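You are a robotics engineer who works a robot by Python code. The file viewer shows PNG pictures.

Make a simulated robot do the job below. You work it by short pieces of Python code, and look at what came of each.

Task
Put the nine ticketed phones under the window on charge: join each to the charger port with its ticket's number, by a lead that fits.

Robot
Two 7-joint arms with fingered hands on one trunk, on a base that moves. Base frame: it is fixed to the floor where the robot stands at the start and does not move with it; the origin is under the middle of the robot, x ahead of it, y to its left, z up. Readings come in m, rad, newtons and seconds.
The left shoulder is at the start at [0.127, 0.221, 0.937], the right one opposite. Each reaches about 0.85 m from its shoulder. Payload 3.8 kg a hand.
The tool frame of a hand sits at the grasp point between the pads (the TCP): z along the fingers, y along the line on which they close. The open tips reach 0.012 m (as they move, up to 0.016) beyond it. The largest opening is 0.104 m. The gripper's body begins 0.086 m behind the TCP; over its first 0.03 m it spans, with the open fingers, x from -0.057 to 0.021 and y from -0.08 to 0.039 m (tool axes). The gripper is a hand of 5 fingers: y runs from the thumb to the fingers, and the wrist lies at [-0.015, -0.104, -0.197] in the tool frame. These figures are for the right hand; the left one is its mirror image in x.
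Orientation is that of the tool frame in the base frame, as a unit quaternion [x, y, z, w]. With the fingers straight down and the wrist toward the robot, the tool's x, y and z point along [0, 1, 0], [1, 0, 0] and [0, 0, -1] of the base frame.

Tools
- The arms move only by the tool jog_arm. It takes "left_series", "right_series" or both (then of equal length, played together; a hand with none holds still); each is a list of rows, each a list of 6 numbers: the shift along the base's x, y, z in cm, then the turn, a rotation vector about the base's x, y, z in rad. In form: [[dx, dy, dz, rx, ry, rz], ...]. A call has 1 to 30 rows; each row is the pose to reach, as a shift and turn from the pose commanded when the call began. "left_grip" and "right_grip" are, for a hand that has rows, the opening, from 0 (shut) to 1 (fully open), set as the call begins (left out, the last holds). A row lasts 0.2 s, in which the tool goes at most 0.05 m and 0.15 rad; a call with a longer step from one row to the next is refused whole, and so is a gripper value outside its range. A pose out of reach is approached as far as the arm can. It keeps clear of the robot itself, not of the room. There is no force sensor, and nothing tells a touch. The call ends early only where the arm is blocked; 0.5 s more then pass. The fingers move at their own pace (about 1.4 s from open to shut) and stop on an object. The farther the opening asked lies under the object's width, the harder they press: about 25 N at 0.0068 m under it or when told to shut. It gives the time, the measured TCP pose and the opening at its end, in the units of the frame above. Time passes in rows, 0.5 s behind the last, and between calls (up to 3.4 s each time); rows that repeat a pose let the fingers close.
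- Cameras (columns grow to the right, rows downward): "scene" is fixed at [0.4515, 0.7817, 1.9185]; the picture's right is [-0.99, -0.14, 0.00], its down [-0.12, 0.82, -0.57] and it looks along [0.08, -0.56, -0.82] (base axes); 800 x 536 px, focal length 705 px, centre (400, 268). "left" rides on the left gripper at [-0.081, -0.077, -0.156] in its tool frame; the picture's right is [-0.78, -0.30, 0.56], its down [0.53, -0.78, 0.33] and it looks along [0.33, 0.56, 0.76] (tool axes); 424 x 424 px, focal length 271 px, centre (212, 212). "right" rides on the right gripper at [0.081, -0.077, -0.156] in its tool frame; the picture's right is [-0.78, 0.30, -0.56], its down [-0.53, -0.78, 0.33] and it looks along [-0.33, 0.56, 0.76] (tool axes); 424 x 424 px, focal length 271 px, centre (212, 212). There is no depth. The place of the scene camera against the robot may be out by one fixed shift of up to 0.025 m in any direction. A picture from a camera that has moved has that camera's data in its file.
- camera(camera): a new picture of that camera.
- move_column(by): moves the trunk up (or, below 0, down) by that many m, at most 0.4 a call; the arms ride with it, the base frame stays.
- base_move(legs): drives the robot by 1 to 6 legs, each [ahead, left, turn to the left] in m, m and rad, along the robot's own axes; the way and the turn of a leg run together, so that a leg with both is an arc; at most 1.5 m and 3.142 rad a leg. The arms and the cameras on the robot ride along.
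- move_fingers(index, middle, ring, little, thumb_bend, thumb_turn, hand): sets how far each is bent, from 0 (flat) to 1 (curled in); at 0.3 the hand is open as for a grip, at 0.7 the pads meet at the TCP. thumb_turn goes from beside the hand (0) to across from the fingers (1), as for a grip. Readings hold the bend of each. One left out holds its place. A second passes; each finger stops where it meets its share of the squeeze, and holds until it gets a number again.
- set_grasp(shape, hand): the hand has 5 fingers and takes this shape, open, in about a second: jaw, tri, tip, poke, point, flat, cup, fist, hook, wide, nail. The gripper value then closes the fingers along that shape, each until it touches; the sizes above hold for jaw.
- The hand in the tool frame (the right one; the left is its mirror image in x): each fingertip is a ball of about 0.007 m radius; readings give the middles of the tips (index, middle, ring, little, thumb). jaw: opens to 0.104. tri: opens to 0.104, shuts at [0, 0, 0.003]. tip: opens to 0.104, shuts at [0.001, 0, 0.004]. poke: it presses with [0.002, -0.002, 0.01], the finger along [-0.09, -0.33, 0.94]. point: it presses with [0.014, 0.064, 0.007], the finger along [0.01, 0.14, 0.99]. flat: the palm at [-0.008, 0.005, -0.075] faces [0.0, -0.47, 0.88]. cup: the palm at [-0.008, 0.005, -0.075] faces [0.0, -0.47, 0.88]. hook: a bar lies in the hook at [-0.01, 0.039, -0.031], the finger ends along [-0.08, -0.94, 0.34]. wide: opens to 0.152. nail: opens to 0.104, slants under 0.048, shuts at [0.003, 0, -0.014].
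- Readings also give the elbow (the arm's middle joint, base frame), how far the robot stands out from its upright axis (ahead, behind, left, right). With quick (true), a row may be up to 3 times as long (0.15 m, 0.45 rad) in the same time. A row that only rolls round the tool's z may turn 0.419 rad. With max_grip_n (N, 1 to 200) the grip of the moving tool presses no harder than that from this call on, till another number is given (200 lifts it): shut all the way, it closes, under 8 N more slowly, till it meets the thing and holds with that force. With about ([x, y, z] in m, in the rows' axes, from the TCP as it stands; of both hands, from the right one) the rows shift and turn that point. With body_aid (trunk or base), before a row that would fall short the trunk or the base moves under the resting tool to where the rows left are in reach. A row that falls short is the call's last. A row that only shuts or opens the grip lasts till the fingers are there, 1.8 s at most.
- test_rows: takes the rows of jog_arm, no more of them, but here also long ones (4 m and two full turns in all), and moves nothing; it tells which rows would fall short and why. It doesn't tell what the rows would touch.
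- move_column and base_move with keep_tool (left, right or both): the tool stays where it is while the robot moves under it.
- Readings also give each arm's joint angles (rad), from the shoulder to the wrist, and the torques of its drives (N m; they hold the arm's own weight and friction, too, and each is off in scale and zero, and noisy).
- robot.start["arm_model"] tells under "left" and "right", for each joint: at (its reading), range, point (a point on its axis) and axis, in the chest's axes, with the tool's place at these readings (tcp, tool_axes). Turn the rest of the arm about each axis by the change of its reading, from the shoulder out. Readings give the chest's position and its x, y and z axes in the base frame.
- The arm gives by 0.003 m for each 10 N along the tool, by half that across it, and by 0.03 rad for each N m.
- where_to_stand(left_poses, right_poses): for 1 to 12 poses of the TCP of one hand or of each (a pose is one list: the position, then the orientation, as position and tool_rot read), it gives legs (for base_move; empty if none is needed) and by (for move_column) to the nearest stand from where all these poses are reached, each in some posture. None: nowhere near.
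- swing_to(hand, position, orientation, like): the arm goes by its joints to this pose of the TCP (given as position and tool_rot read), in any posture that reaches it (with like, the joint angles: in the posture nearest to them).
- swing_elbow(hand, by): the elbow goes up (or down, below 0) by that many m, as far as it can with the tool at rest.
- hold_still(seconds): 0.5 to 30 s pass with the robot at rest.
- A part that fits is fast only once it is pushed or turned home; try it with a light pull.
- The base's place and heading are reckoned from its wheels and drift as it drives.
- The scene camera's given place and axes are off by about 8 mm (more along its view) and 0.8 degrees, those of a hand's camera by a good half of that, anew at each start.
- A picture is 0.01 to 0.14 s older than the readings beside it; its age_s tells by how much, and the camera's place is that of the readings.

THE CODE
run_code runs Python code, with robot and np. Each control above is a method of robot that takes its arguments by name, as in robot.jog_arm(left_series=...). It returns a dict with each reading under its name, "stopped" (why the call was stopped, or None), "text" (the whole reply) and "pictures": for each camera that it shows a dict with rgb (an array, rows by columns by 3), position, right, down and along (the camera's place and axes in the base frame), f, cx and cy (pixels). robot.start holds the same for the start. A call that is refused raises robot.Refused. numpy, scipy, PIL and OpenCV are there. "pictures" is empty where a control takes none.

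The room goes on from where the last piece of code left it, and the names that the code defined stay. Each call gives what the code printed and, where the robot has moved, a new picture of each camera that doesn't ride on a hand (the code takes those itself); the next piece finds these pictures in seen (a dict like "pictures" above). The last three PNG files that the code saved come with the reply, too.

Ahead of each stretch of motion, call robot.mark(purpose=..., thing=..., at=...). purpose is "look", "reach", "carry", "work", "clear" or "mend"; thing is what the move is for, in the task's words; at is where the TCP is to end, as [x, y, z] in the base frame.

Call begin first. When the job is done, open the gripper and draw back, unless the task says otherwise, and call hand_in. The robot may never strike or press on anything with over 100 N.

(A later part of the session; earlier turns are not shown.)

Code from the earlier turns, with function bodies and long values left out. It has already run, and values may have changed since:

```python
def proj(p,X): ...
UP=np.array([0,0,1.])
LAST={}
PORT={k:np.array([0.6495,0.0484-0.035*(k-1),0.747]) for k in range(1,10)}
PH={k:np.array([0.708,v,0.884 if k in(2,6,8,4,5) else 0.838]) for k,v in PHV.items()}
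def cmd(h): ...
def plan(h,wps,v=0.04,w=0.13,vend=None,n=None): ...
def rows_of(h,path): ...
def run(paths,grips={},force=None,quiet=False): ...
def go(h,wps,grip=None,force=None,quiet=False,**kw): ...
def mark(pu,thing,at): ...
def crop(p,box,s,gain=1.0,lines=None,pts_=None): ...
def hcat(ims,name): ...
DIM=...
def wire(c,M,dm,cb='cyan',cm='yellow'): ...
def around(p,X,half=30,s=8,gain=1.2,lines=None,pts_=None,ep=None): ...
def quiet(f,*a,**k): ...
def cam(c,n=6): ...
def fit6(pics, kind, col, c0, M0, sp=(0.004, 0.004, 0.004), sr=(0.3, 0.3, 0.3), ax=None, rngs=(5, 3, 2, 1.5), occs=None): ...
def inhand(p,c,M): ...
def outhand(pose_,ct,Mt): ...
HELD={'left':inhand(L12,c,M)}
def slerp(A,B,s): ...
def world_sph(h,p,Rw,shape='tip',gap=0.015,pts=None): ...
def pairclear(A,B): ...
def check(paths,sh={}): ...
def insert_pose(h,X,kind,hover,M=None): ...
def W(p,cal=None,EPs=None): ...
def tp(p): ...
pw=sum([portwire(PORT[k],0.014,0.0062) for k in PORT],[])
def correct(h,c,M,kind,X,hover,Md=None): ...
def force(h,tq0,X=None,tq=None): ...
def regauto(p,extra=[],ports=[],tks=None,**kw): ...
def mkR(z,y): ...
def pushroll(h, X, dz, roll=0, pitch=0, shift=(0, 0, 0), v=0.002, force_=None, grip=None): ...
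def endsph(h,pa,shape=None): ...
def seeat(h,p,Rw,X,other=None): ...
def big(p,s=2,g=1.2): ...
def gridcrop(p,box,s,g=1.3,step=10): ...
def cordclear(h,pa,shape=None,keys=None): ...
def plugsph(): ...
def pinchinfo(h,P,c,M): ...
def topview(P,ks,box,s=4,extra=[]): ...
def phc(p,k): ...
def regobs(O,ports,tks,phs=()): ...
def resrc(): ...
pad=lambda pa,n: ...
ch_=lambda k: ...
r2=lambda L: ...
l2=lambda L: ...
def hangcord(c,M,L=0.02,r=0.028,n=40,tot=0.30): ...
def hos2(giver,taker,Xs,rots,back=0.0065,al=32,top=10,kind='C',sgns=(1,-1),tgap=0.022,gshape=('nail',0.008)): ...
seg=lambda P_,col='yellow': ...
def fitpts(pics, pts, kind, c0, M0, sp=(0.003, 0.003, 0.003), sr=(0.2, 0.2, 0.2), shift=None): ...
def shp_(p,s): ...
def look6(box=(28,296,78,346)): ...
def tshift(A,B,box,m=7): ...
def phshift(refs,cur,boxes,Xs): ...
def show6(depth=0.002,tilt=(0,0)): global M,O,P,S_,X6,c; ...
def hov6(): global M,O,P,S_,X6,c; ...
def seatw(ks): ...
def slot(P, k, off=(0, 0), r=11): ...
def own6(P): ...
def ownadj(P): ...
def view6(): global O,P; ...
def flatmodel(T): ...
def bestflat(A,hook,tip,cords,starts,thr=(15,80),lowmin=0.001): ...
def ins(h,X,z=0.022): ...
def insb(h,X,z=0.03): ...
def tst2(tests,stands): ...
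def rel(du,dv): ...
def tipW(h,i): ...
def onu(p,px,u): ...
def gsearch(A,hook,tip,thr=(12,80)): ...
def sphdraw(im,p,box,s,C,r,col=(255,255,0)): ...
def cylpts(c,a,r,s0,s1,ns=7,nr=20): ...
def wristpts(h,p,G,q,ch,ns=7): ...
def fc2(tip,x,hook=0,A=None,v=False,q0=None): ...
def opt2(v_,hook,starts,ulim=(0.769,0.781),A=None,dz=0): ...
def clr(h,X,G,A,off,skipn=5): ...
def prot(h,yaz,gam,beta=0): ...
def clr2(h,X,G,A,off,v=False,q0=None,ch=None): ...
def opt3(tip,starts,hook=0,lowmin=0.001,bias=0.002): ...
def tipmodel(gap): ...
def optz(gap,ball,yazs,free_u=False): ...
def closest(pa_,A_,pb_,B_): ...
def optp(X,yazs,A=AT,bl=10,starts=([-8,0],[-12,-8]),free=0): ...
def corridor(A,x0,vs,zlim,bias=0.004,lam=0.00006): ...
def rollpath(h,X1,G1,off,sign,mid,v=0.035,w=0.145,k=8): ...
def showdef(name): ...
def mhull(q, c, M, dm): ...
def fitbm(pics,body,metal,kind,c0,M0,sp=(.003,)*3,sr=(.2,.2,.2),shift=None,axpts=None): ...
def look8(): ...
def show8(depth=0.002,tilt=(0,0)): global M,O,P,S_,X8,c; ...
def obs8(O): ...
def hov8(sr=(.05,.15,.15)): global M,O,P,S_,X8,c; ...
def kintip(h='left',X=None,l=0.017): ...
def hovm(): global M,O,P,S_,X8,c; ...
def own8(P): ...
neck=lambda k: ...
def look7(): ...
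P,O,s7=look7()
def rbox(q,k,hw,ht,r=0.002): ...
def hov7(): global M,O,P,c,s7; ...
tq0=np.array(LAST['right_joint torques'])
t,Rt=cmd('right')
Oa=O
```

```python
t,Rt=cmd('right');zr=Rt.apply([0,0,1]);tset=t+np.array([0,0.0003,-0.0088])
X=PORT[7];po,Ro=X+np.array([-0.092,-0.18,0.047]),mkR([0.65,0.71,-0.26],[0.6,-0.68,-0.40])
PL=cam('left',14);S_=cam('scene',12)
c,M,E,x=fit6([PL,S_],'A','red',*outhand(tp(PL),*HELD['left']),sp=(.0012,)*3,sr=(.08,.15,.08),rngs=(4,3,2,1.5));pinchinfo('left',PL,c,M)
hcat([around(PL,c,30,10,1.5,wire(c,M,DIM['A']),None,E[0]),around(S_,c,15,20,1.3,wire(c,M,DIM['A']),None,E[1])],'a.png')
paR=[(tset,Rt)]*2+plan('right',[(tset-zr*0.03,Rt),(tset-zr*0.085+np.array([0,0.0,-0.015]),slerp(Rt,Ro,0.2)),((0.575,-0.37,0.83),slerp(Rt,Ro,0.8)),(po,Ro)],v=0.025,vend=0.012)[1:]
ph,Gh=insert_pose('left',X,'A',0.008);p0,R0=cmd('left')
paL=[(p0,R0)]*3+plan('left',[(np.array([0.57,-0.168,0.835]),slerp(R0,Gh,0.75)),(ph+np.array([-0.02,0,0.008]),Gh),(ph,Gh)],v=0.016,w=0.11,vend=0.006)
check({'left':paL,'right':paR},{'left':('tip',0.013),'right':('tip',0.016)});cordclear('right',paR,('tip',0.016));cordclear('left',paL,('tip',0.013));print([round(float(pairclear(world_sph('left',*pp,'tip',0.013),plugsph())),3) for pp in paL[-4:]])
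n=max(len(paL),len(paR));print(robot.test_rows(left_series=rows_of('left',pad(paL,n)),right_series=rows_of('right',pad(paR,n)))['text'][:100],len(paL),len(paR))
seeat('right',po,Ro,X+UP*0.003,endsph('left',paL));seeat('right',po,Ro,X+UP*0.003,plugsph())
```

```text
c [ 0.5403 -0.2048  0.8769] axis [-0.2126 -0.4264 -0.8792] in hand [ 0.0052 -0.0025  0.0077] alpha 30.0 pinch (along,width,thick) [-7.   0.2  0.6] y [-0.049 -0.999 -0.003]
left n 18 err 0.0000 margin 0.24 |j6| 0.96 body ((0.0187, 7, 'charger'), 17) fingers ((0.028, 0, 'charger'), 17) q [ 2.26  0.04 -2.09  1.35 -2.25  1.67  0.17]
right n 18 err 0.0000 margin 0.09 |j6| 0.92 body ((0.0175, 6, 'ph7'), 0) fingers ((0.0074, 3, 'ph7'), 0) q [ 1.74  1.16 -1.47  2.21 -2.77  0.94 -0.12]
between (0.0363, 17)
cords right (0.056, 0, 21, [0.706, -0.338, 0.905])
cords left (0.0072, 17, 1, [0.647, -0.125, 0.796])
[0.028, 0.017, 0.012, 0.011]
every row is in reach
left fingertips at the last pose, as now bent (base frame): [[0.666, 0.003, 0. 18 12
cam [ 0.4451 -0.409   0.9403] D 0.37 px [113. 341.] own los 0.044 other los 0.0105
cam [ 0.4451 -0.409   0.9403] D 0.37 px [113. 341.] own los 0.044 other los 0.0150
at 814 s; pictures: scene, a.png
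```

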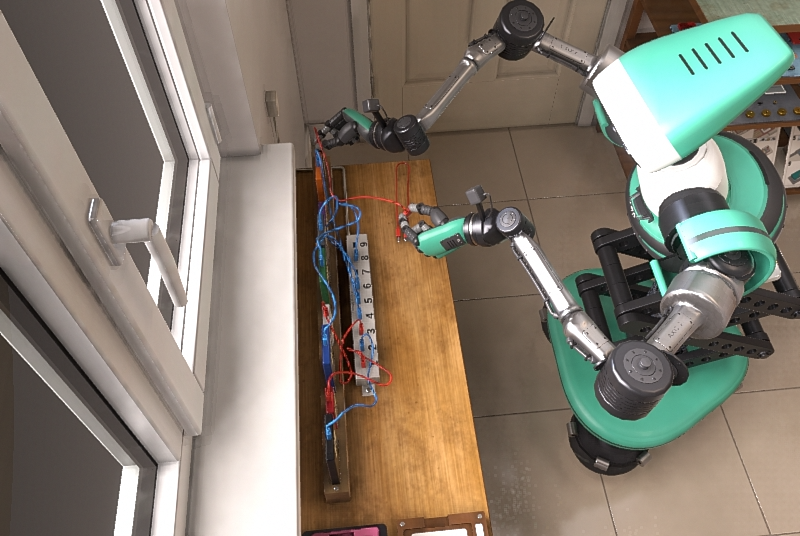

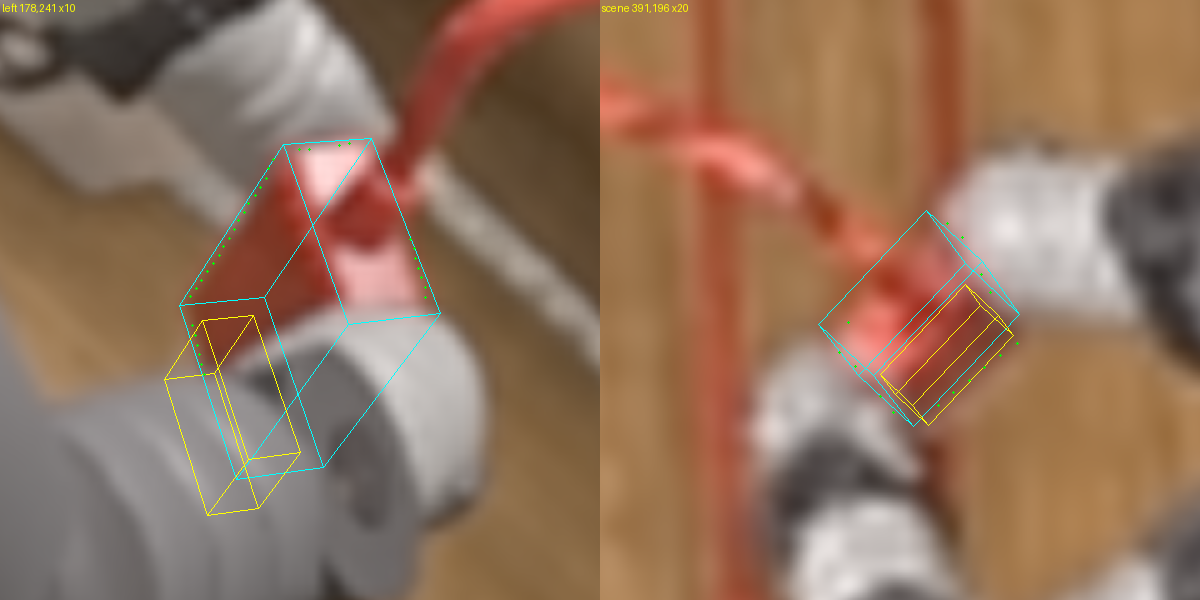

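```python
HELD['left']=inhand(PL,c,M)
ph,Gh=insert_pose('left',X,'A',0.008)
paL=[(p0,R0)]*3+plan('left',[(np.array([0.57,-0.168,0.835]),slerp(R0,Gh,0.75)),(ph+np.array([-0.02,0,0.008]),Gh),(ph,Gh)],v=0.016,w=0.11,vend=0.006)
check({'left':paL,'right':paR},{'left':('tip',0.013),'right':('tip',0.016)});cordclear('left',paL,('tip',0.013))
mark('clear','round plug in phone 7',po)
go('right',[(tset,Rt)],v=0.004);hov7()
mark('carry','wide plug of the lead for phone 7 to port 7',ph)
run({'left':paL,'right':paR},{'right':0.17})
PL=cam('left',14);PR=cam('right',24)
hcat([big(PL,2,1.4),big(PR,2,1.4)],'b.png')
```

```text
left n 18 err 0.0000 margin 0.23 |j6| 0.96 body ((0.0193, 7, 'charger'), 17) fingers ((0.0271, 3, 'charger'), 17) q [ 2.26  0.02 -2.1   1.33 -2.26  1.68  0.14]
right n 18 err 0.0000 margin 0.09 |j6| 0.92 body ((0.0175, 6, 'ph7'), 0) fingers ((0.0074, 3, 'ph7'), 0) q [ 1.74  1.16 -1.47  2.21 -2.77  0.94 -0.12]
between (0.0315, 17)
cords left (0.0071, 17, 1, [0.647, -0.125, 0.796])
right at [ 0.7031 -0.4193  0.8587] off mm [-0.2  2.5  1.1] mrad [5. 1. 5.] gap 0.0049 idx [0.002  0.0074 0.0047] thb [ 0.0001 -0.0096  0.0032] q [ 2.37  0.54 -2.04  1.49 -2.41  1.38 -0.18] tq [14.28 -1.99  6.57 -1.22 -0.52  0.22 -0.16]
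obs shift [-0.25   0.375] phone shift px [-0.25  -0.375]
kin [ -0.1   0.7 -14.6]
left at [ 0.6441 -0.1591  0.788 ] off mm [0.9 1.1 1.2] mrad [ 1. -3. -1.] gap 0.0093 idx [-0.0004  0.0101  0.0046] thb [-0.0007 -0.0149  0.0028] q [ 2.17  0.05 -2.    1.32 -2.37  1.74  0.09] tq [15.86  0.89  6.84 -2.81 -1.18  0.53  0.04]
right at [ 0.5545 -0.3403  0.7957] off mm [-0.8  2.  -1.3] mrad [-6.  4.  3.] gap 0.0166 idx [-0.0001  0.0156  0.0043] thb [-0.0004 -0.0163  0.0035] q [ 2.3   1.1  -2.08  2.21 -2.8   0.86  0.14] tq [10.35 -3.45  7.81  0.8  -0.66  0.06 -0.03]
at 821 s; pictures: scene, a.png, b.png
```

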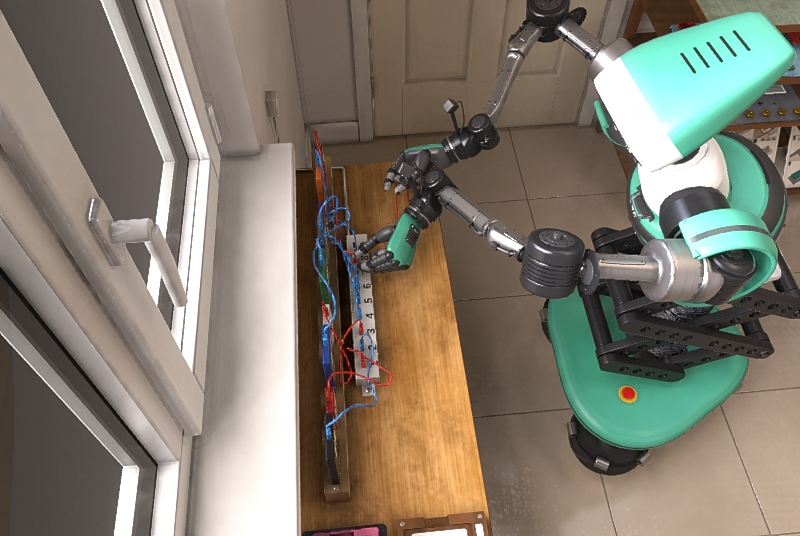

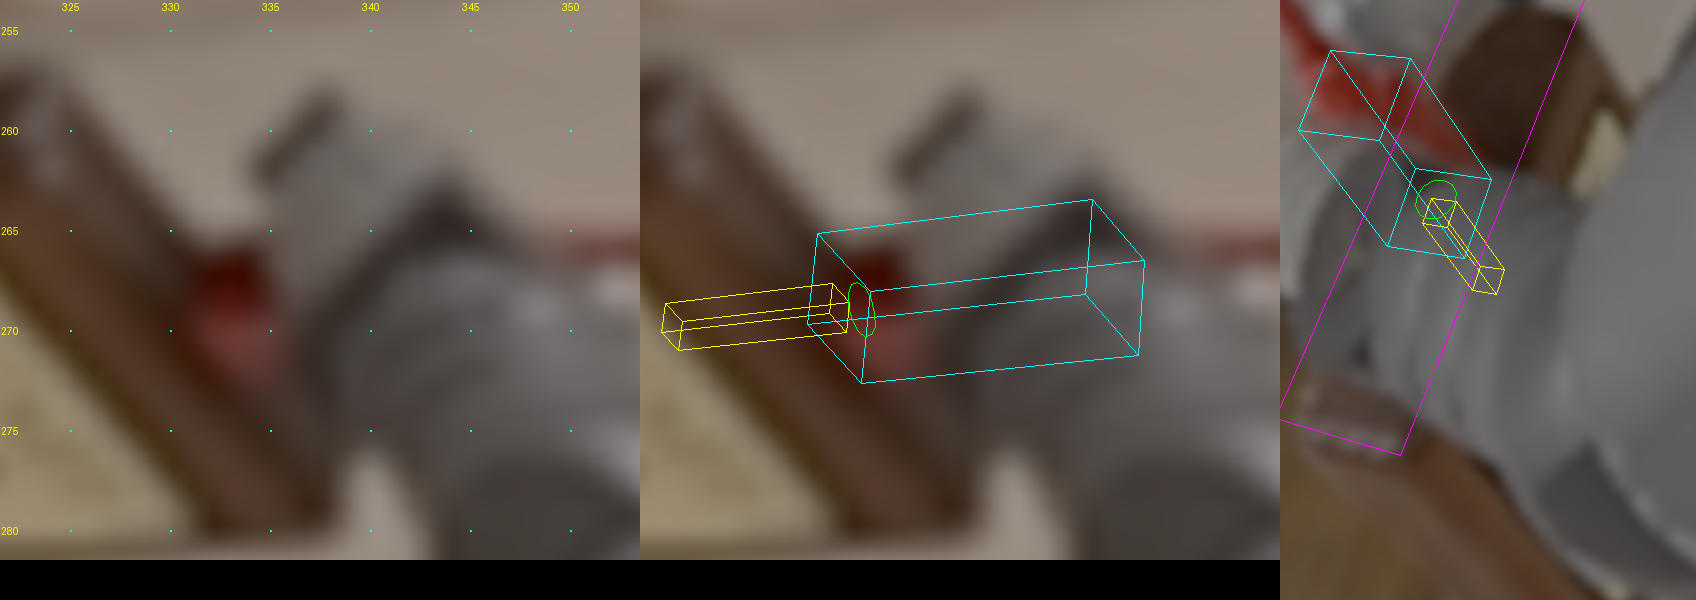

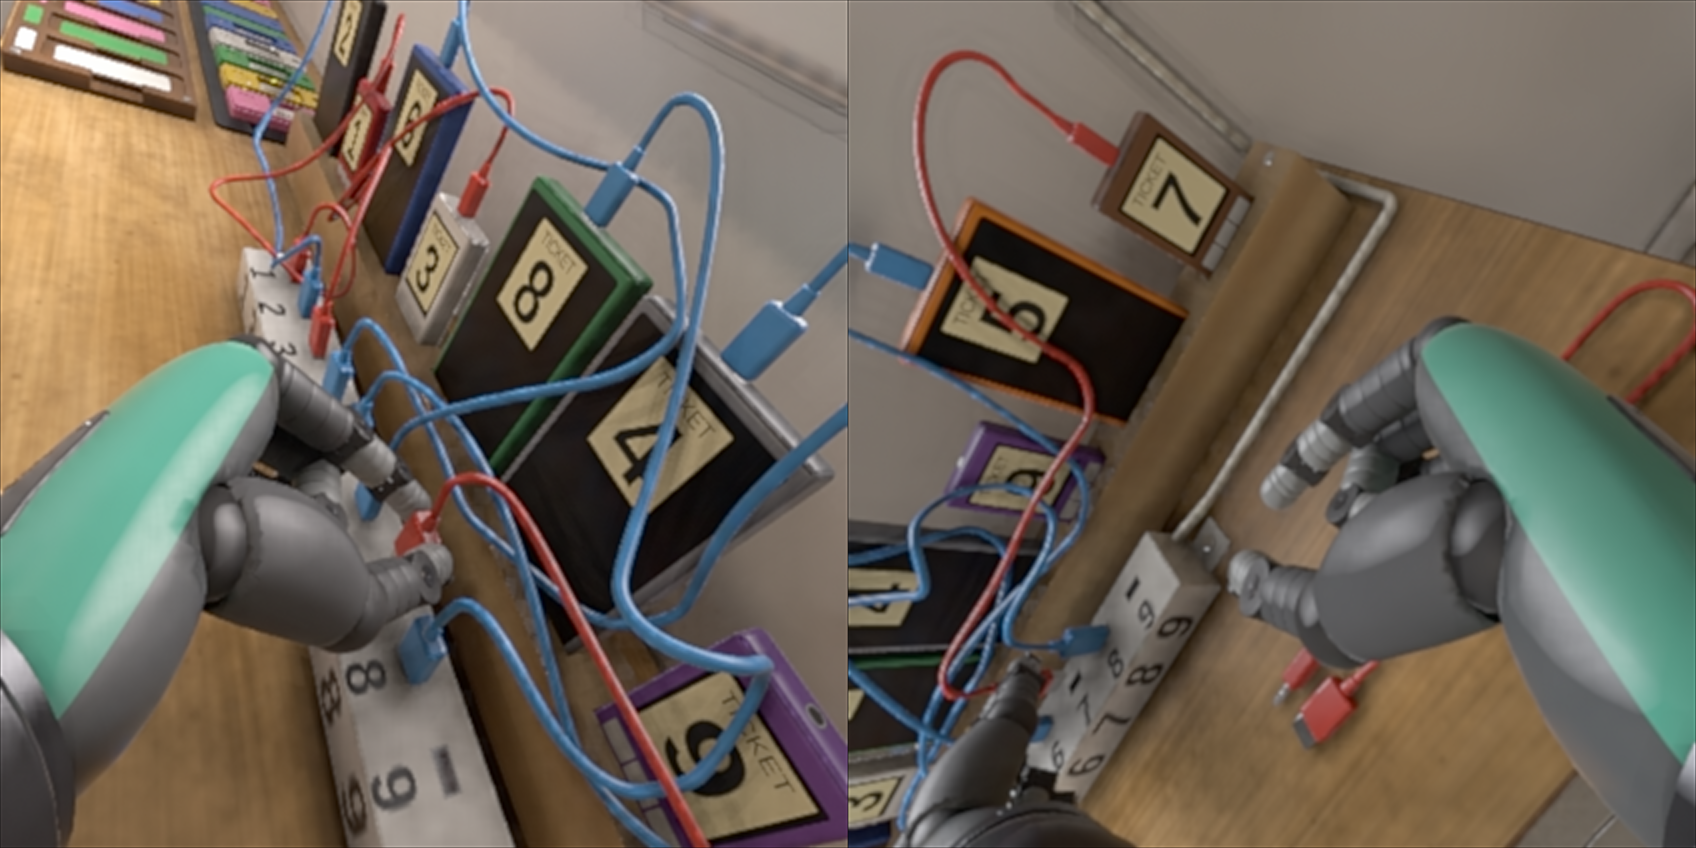

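```python
regobs(PR,[7,9],[7,5])
OREF={k:PR[k] for k in PR}
PL.pop('adj',None);s9=slot(PL,9,r=15);print(s9,proj(W(PL),PORT[9]))
regauto(PL,extra=[(PORT[9],s9)],tks=[8,3,4]);ADJ=PL['adj']
c0,M0=outhand(tp(PL),*HELD['left']);print('kin',np.round(1e3*(c0+M0[:,0]*0.02025-PORT[7]),1))
ex=wire(c0,M0,DIM['A'])+pw
hcat([gridcrop(PR,(85,310,140,365),11,1.7,5),crop(PR,(85,310,140,365),11,1.7,ex+seatw([8])),crop(PL,(165,230,250,410),4,1.7,ex+seatw([6,8]))],'a.png')
```

```text
tickets [7, 5]
reg right [-0.7 -0.9  0.4  1.4 -0.4 -0.3] res px [-0.  -0.   0.6 -0.4 -0.   0.4 -0.4 -0.1]
[223.1245 385.0784] [221.5548 385.8946]
tickets [8, 3, 4]
reg left [-1.   0.4  0.2 -0.7 -0.1  0.2] res px [ 0.   0.2 -0.   0.3  0.4 -0.2 -0.4 -0.2]
kin [ 0.9 -0.6  9.1]
at 821 s; pictures: a.png
```

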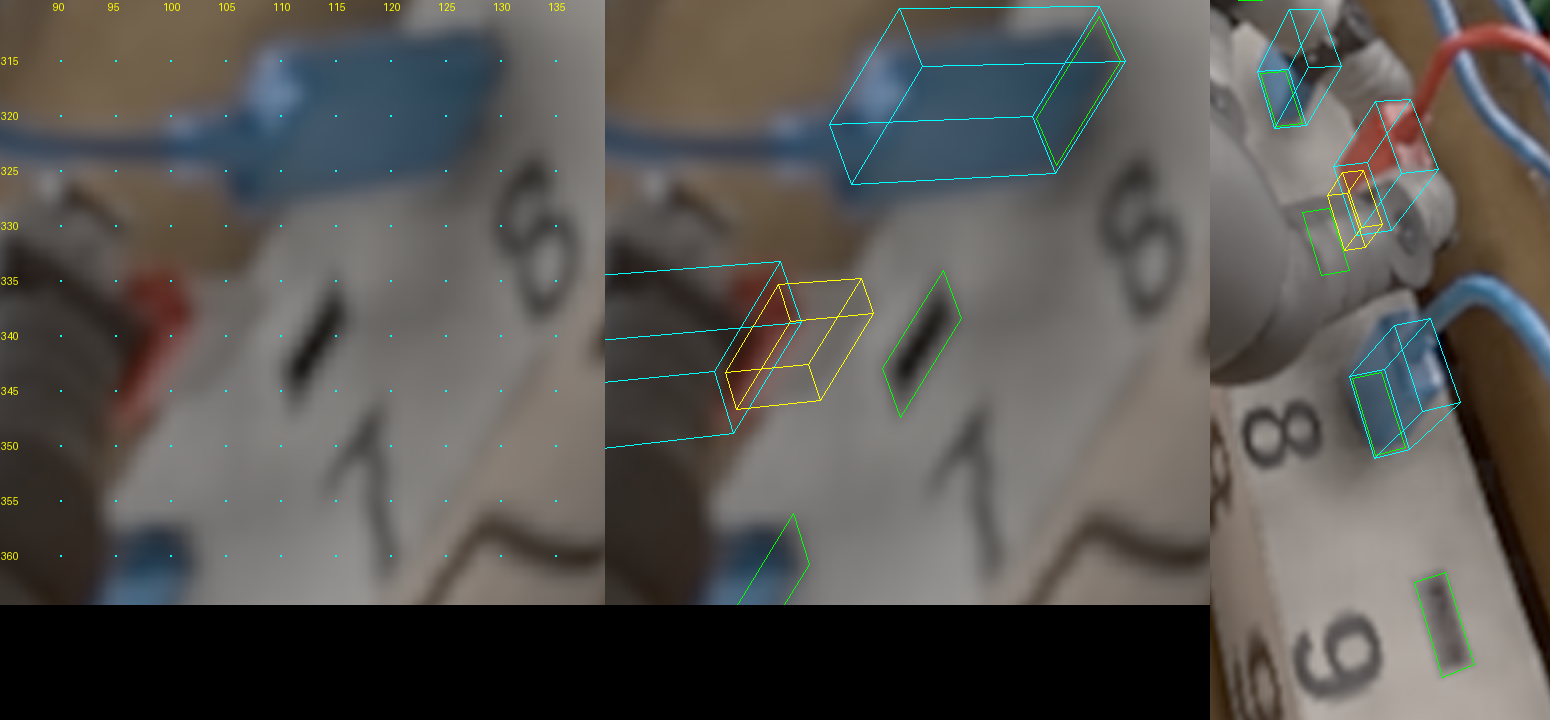

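```python
def own7(P):
    P['adj']=ADJ;a=slot(P,9,r=15);quiet(regauto,P,extra=[(PORT[9],a)],tks=[8,3,4])
c,M,P,O=lookA3('left',7,'red',own7,sp=(.0012,)*3,sr=(.05,.08,.05))
hcat([gridcrop(P,(185,240,235,300),12,1.7,5),crop(P,(185,240,235,300),12,1.7,wire(c,M,DIM['A'])+pw)],'b.png')
```

```text
in hand [ 0.0055 -0.0023  0.0081] alpha 30.8 axis [ 0.0172 -0.017  -0.9997] n [-0.9998  0.0024 -0.0172] tip mm [ 1.4 -0.7  8.7] [20, 37]
at 821 s; pictures: a.png, b.png
```

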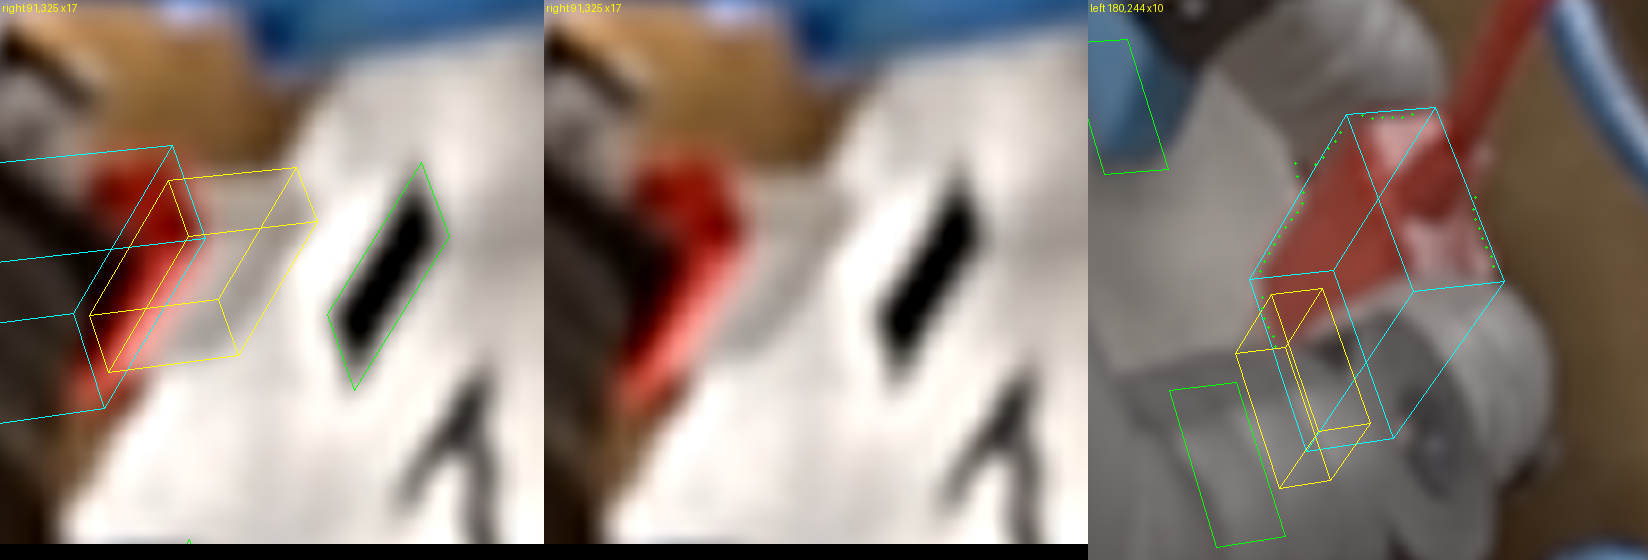

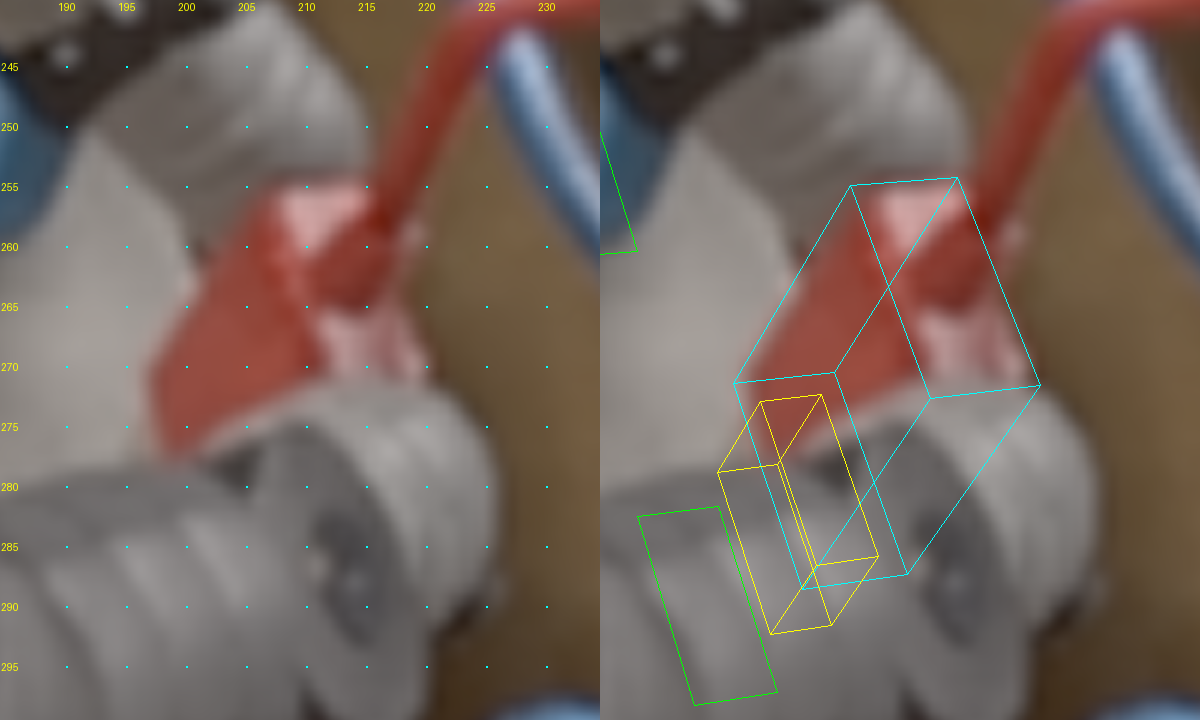

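```python
HELD['left']=inhand(P,c,M)
pt,Rt=correct('left',c,M,'A',PORT[7]+np.array([0.0,0.0006,0]),0.0016)
mark('work','wide plug into port 7',pt-UP*0.009)
run({'left':plan('left',[(pt,Rt)],v=0.003)})
def show7():
    hcat([gridcrop(P,(185,240,235,300),12,1.7,5),crop(P,(185,240,235,300),12,1.7,wire(c,M,DIM['A'])+pw),gridcrop(O,(95,325,125,355),20,1.7,5)],'b.png');print('obs shift',tshift(OREF,O,(125,285,175,335))[0])
c,M,P,O=lookA3('left',7,'red',own7,sp=(.0008,)*3,sr=(.04,.06,.04));show7()
```

```text
left at [ 0.6426 -0.1594  0.7808] off mm [ 0.3 -0.   1. ] mrad [-4. -3. -4.] gap 0.0093 idx [-0.0004  0.0101  0.0046] thb [-0.0007 -0.0149  0.0028] q [ 2.16  0.05 -2.01  1.32 -2.37  1.74  0.08] tq [15.94  0.57  6.48 -2.78 -1.08  0.64 -0.06]
in hand [ 0.0052 -0.0023  0.0082] alpha 31.9 axis [ 0.0195 -0.0012 -0.9998] n [-0.9998 -0.0034 -0.0195] tip mm [-0.1  0.5  0.9] [13, 35]
obs shift [ 0.    -0.125]
at 822 s; pictures: scene, a.png, b.png
```

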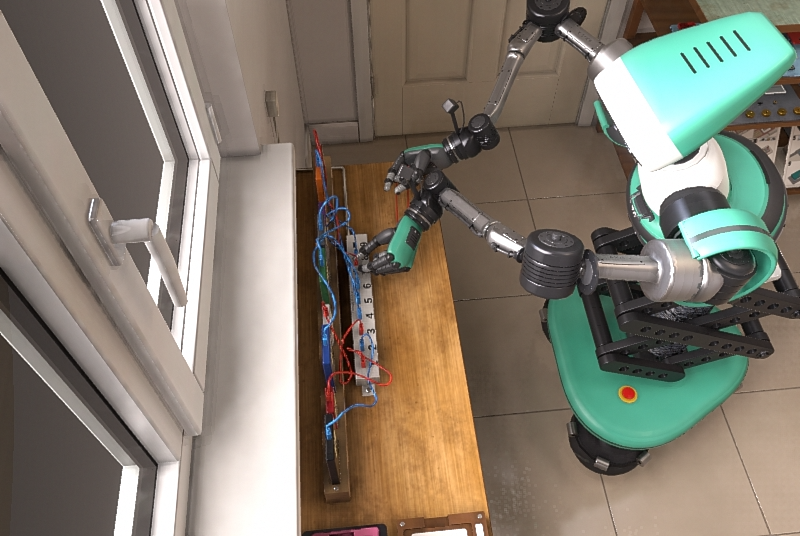

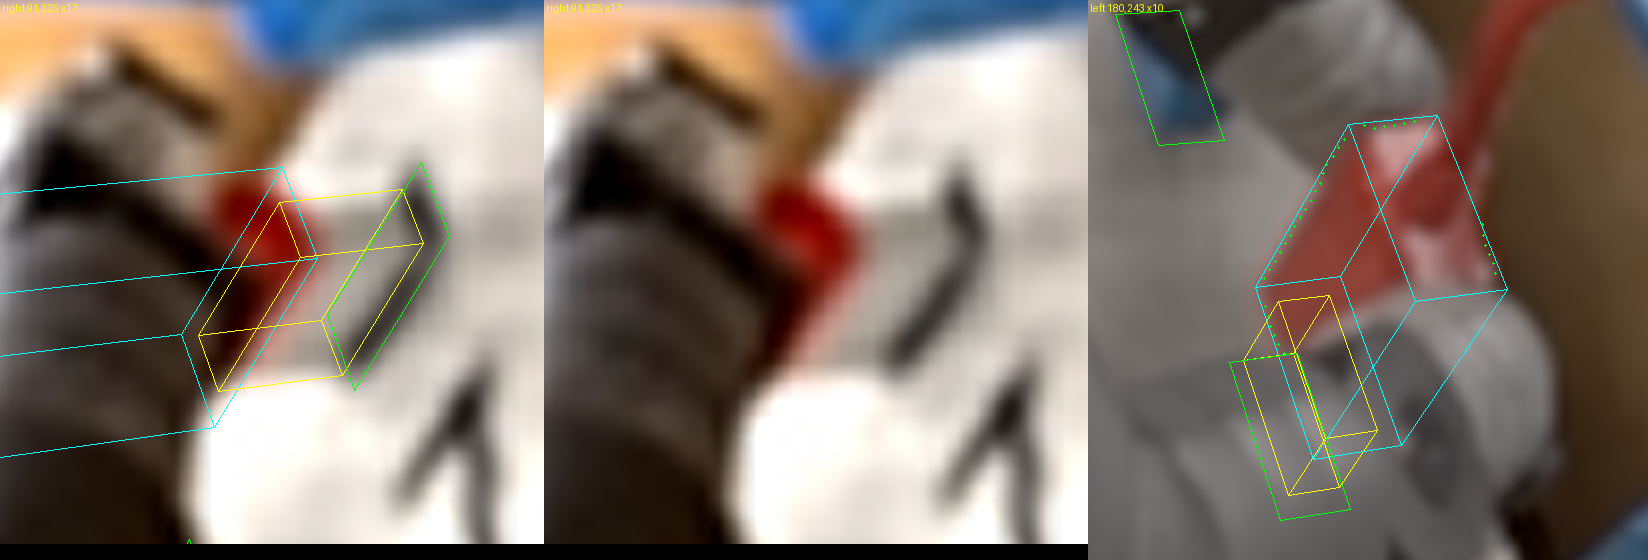

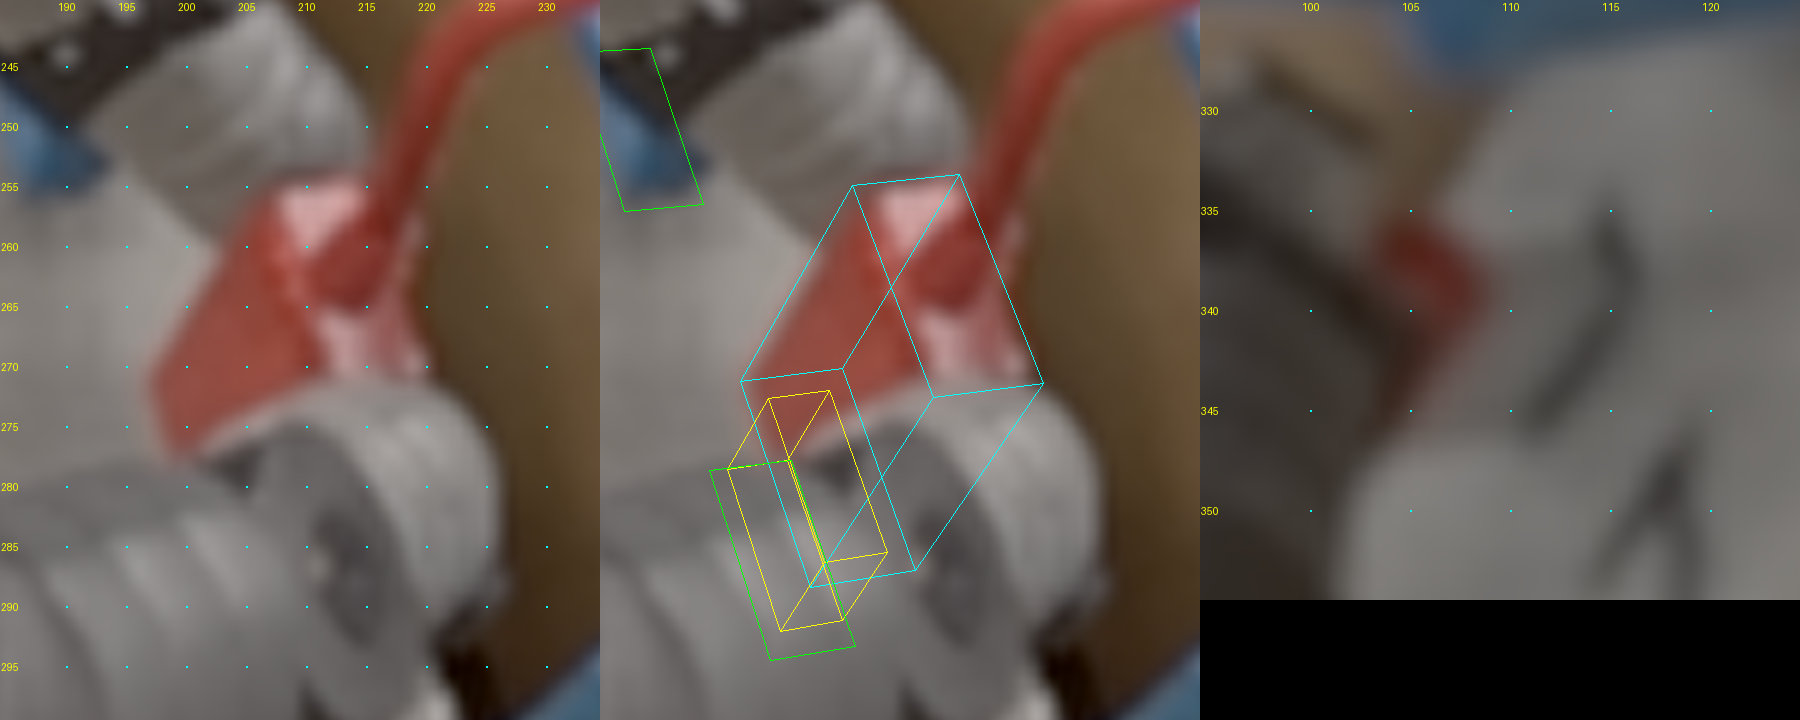

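```python
HELD['left']=inhand(P,c,M);tq0=np.array(LAST['left_joint torques'])
t,Rt=cmd('left');run({'left':[(t+np.array([0.0001*i,-0.0004-0.0001*i,-0.0017*i+0.0005]),Rt) for i in range(1,6)]})
print(force('left',tq0,PORT[7]));c,M,P,O=lookS3('left',7,'red',own7,0.003);show7()
```

```text
left at [ 0.6419 -0.16    0.777 ] off mm [-1.   0.2  5.2] mrad [ 2. -6. -0.] gap 0.0102 idx [-0.0004  0.0101  0.0046] thb [-0.0007 -0.0149  0.0028] q [ 2.15  0.04 -2.02  1.31 -2.38  1.74  0.09] tq [11.9   0.41  5.15 -1.73  0.29  0.13 -0.32]
(array([ 0.3, -0.1,  6.6]), array([ 0.07,  0.01,  0.03, -0.04,  0.04, -0.01,  0.01]))
depth 2.7 top->+v 2.1 top->wall 1.6 yaw 0.7 lat [ 0.  -0.1] [10, 37]
in hand [ 0.005  -0.0015  0.0089]
obs shift [ 0.  -0.5]
at 823 s; pictures: scene, a.png, b.png
```

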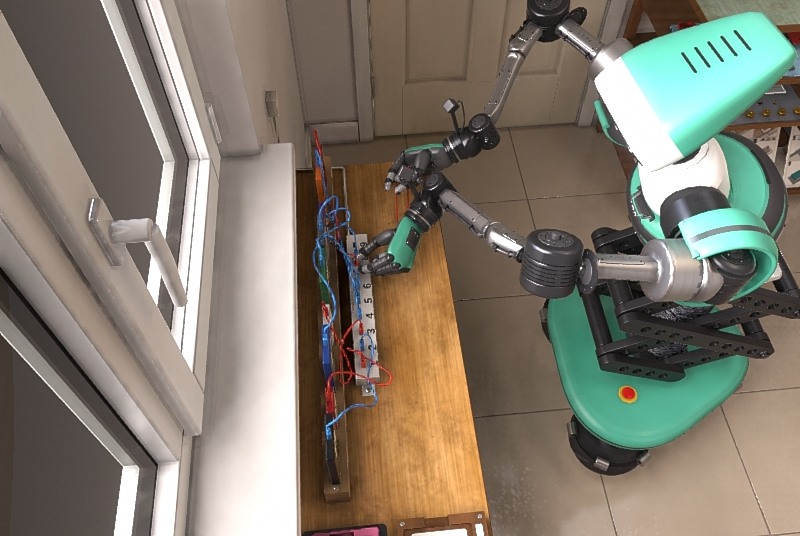

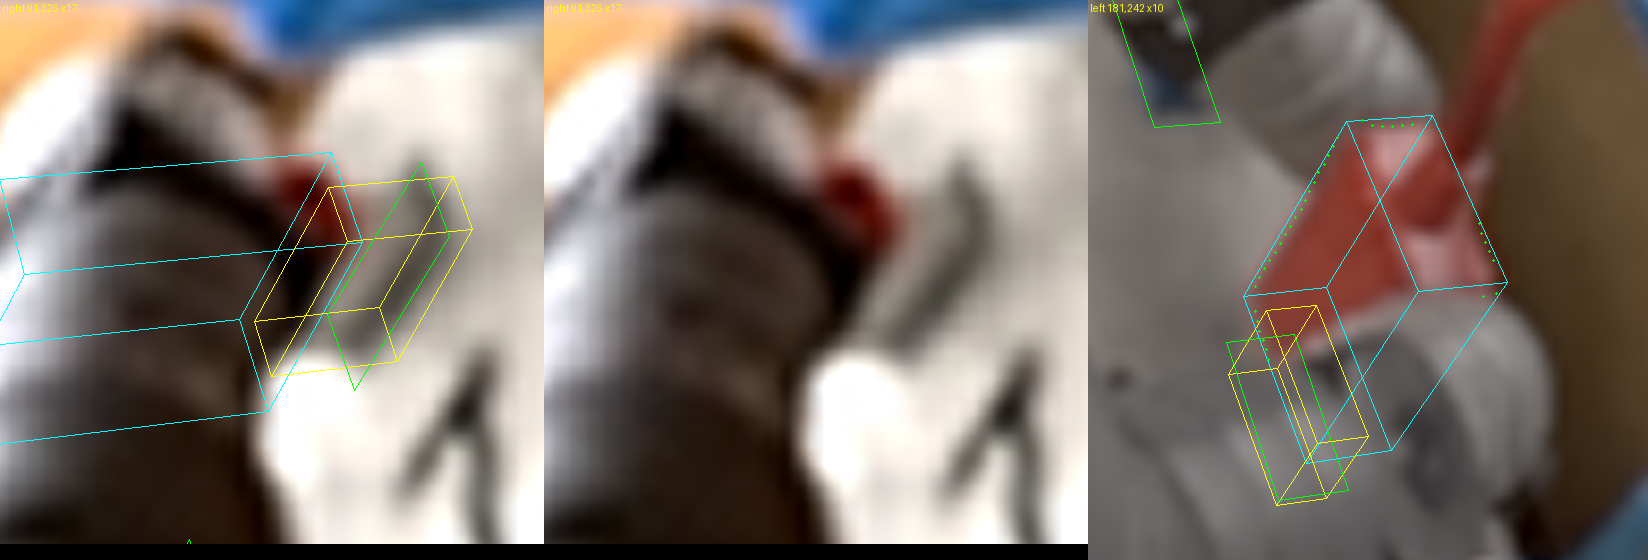

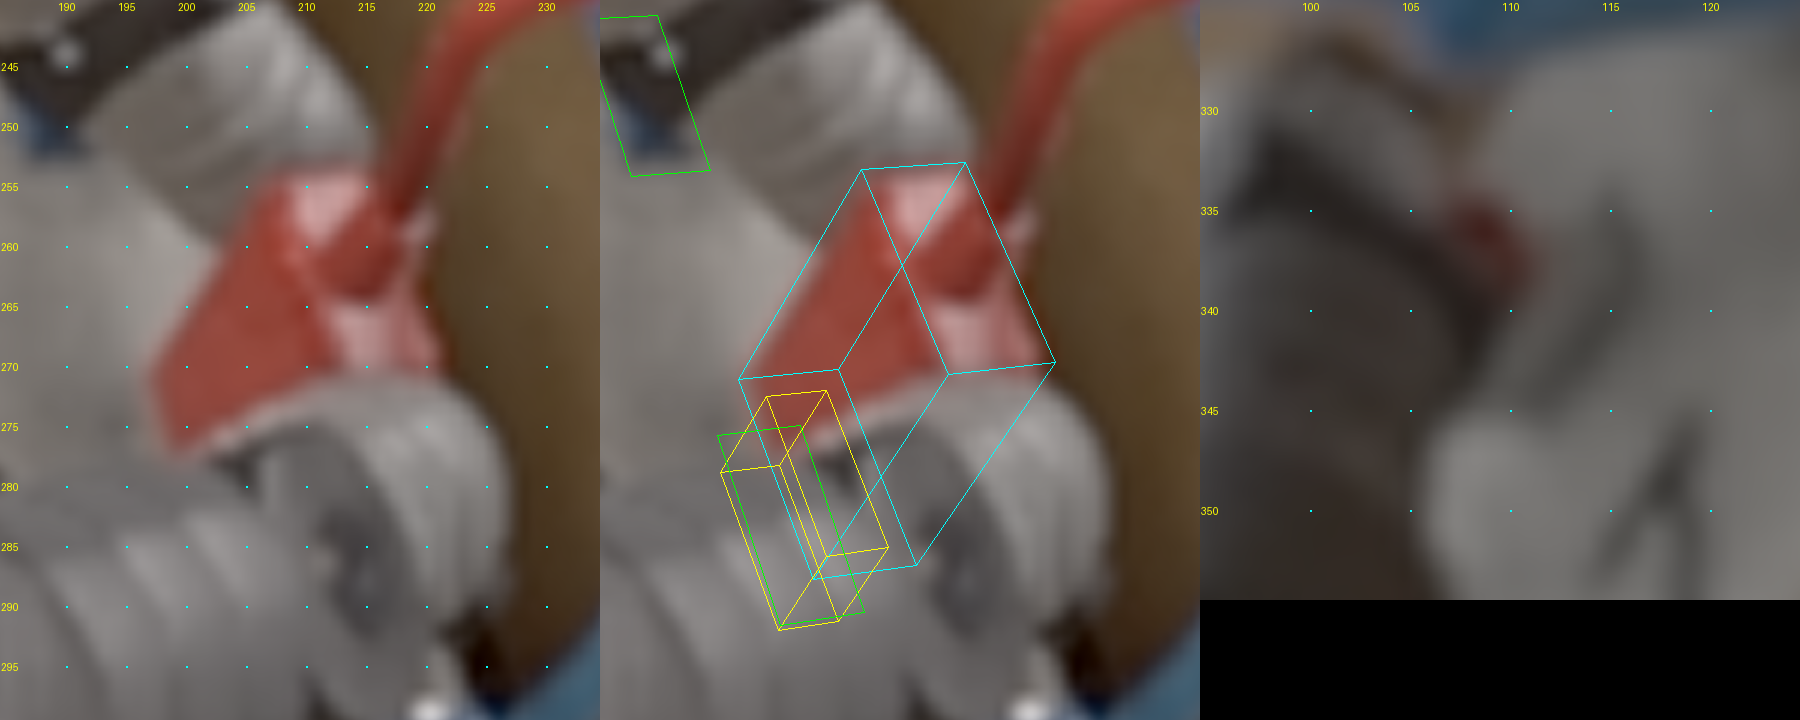

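```python
pushroll('left',PORT[7],0.009,shift=(0.0004,-0.0014,0),v=0.002,force_=18,grip=0)
print(force('left',tq0,PORT[7]));c,M,P,O=lookS3('left',7,'red',own7,0.007)
hcat([gridcrop(P,(185,240,235,300),12,1.7,5),crop(P,(185,240,235,300),12,1.7,seatw([7])+neck(7)),crop(O,(70,310,130,365),11,1.7,seatw([7])+neck(7))],'a.png')
```

```text
left at [ 0.6419 -0.1612  0.7699] off mm [-1.3  0.5  7.1] mrad [  3. -10.  -2.] gap 0.0082 idx [-0.0028  0.0098  0.0045] thb [-0.002  -0.0143  0.0025] q [ 2.14  0.03 -2.02  1.3  -2.39  1.73  0.1 ] tq [10.76  0.83  4.77 -1.41  0.75 -0.36 -0.48]
(array([-1. ,  0.2,  9.5]), array([ 0.49,  0.4 ,  0.15,  0.05,  0.11, -0.08, -0.07]))
depth 9.3 top->+v 2.9 top->wall 5.1 yaw 0.3 lat [ 0.  -0.1] [9, 38]
in hand [ 0.0044 -0.0007  0.0096]
at 825 s; pictures: scene, a.png
```

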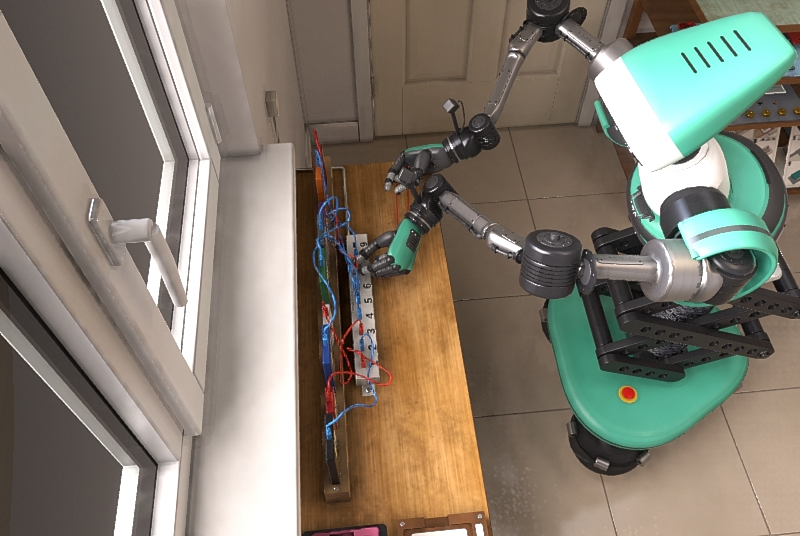

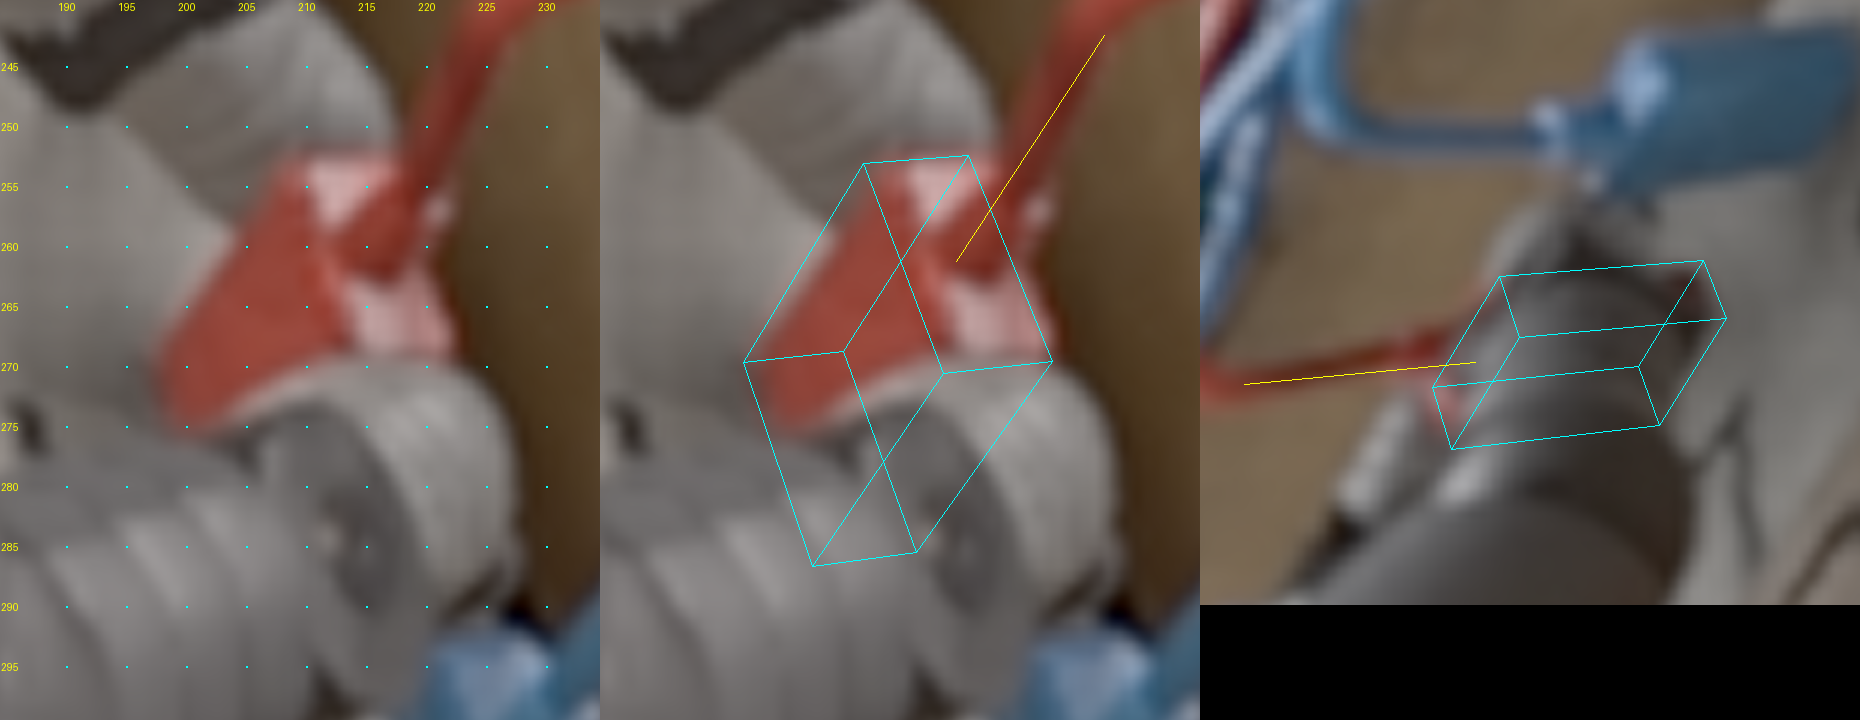

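```python
pushroll('left',PORT[7],0.003,shift=(-0.0005,-0.0005,0),v=0.0015)
print(force('left',tq0,PORT[7]));c,M,P,O=lookS3('left',7,'red',own7,0.009);Pa,Oa=P,O
t,Rt=cmd('left')
go('left',[(t+UP*0.0155+np.array([-0.0005,0.0018,0]),Rt)],v=0.004)
print(force('left',tq0,PORT[7]));c,M,P,O=lookS3('left',7,'red',own7,0.009)
hcat([crop(Pa,(185,240,235,300),9,1.7,seatw([7])+neck(7)),crop(P,(185,240,235,300),9,1.7,seatw([7])+neck(7)),crop(Oa,(75,310,125,365),9,1.7,seatw([7])+neck(7)),crop(O,(75,310,125,365),9,1.7,seatw([7])+neck(7))],'a.png')
```

```text
left at [ 0.6423 -0.1623  0.7672] off mm [-0.5 -0.1  7.4] mrad [  3. -16.   0.] gap 0.008 idx [-0.0032  0.0107  0.005 ] thb [-0.0036 -0.0147  0.0016] q [ 2.13  0.03 -2.03  1.29 -2.39  1.73  0.1 ] tq [ 8.28 -0.48  3.95 -0.05  1.6  -0.97 -0.65]
(array([-0.3,  1.5, 13.7]), array([ 0.76,  0.13, -0.26,  0.18,  0.08, -0.08, -0.06]))
depth 9.3 top->+v 3.3 top->wall 4.0 yaw 0.2 lat [-0.3 -0. ] [14, 40]
in hand [ 0.0031 -0.0004  0.0086]
left at [ 0.6422 -0.162   0.7723] off mm [ 0.  -1.6 -3. ] mrad [-0.  4. -2.] gap 0.008 idx [-0.002   0.0095  0.0036] thb [ 0.0015 -0.0151  0.0022] q [ 2.15  0.04 -2.01  1.31 -2.37  1.74  0.08] tq [22.03  1.76  8.52 -4.91 -3.11  1.67  0.31]
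(array([ -0.6,  -1.1, -10.2]), array([-0.28,  0.18,  0.3 , -0.09, -0.01,  0.01, -0.02]))
depth 9.0 top->+v -2.1 top->wall 3.4 yaw -0.6 lat [-0.1 -0.2] [9, 36]
in hand [ 0.0076 -0.0019  0.0096]
at 827 s; pictures: scene, a.png
```

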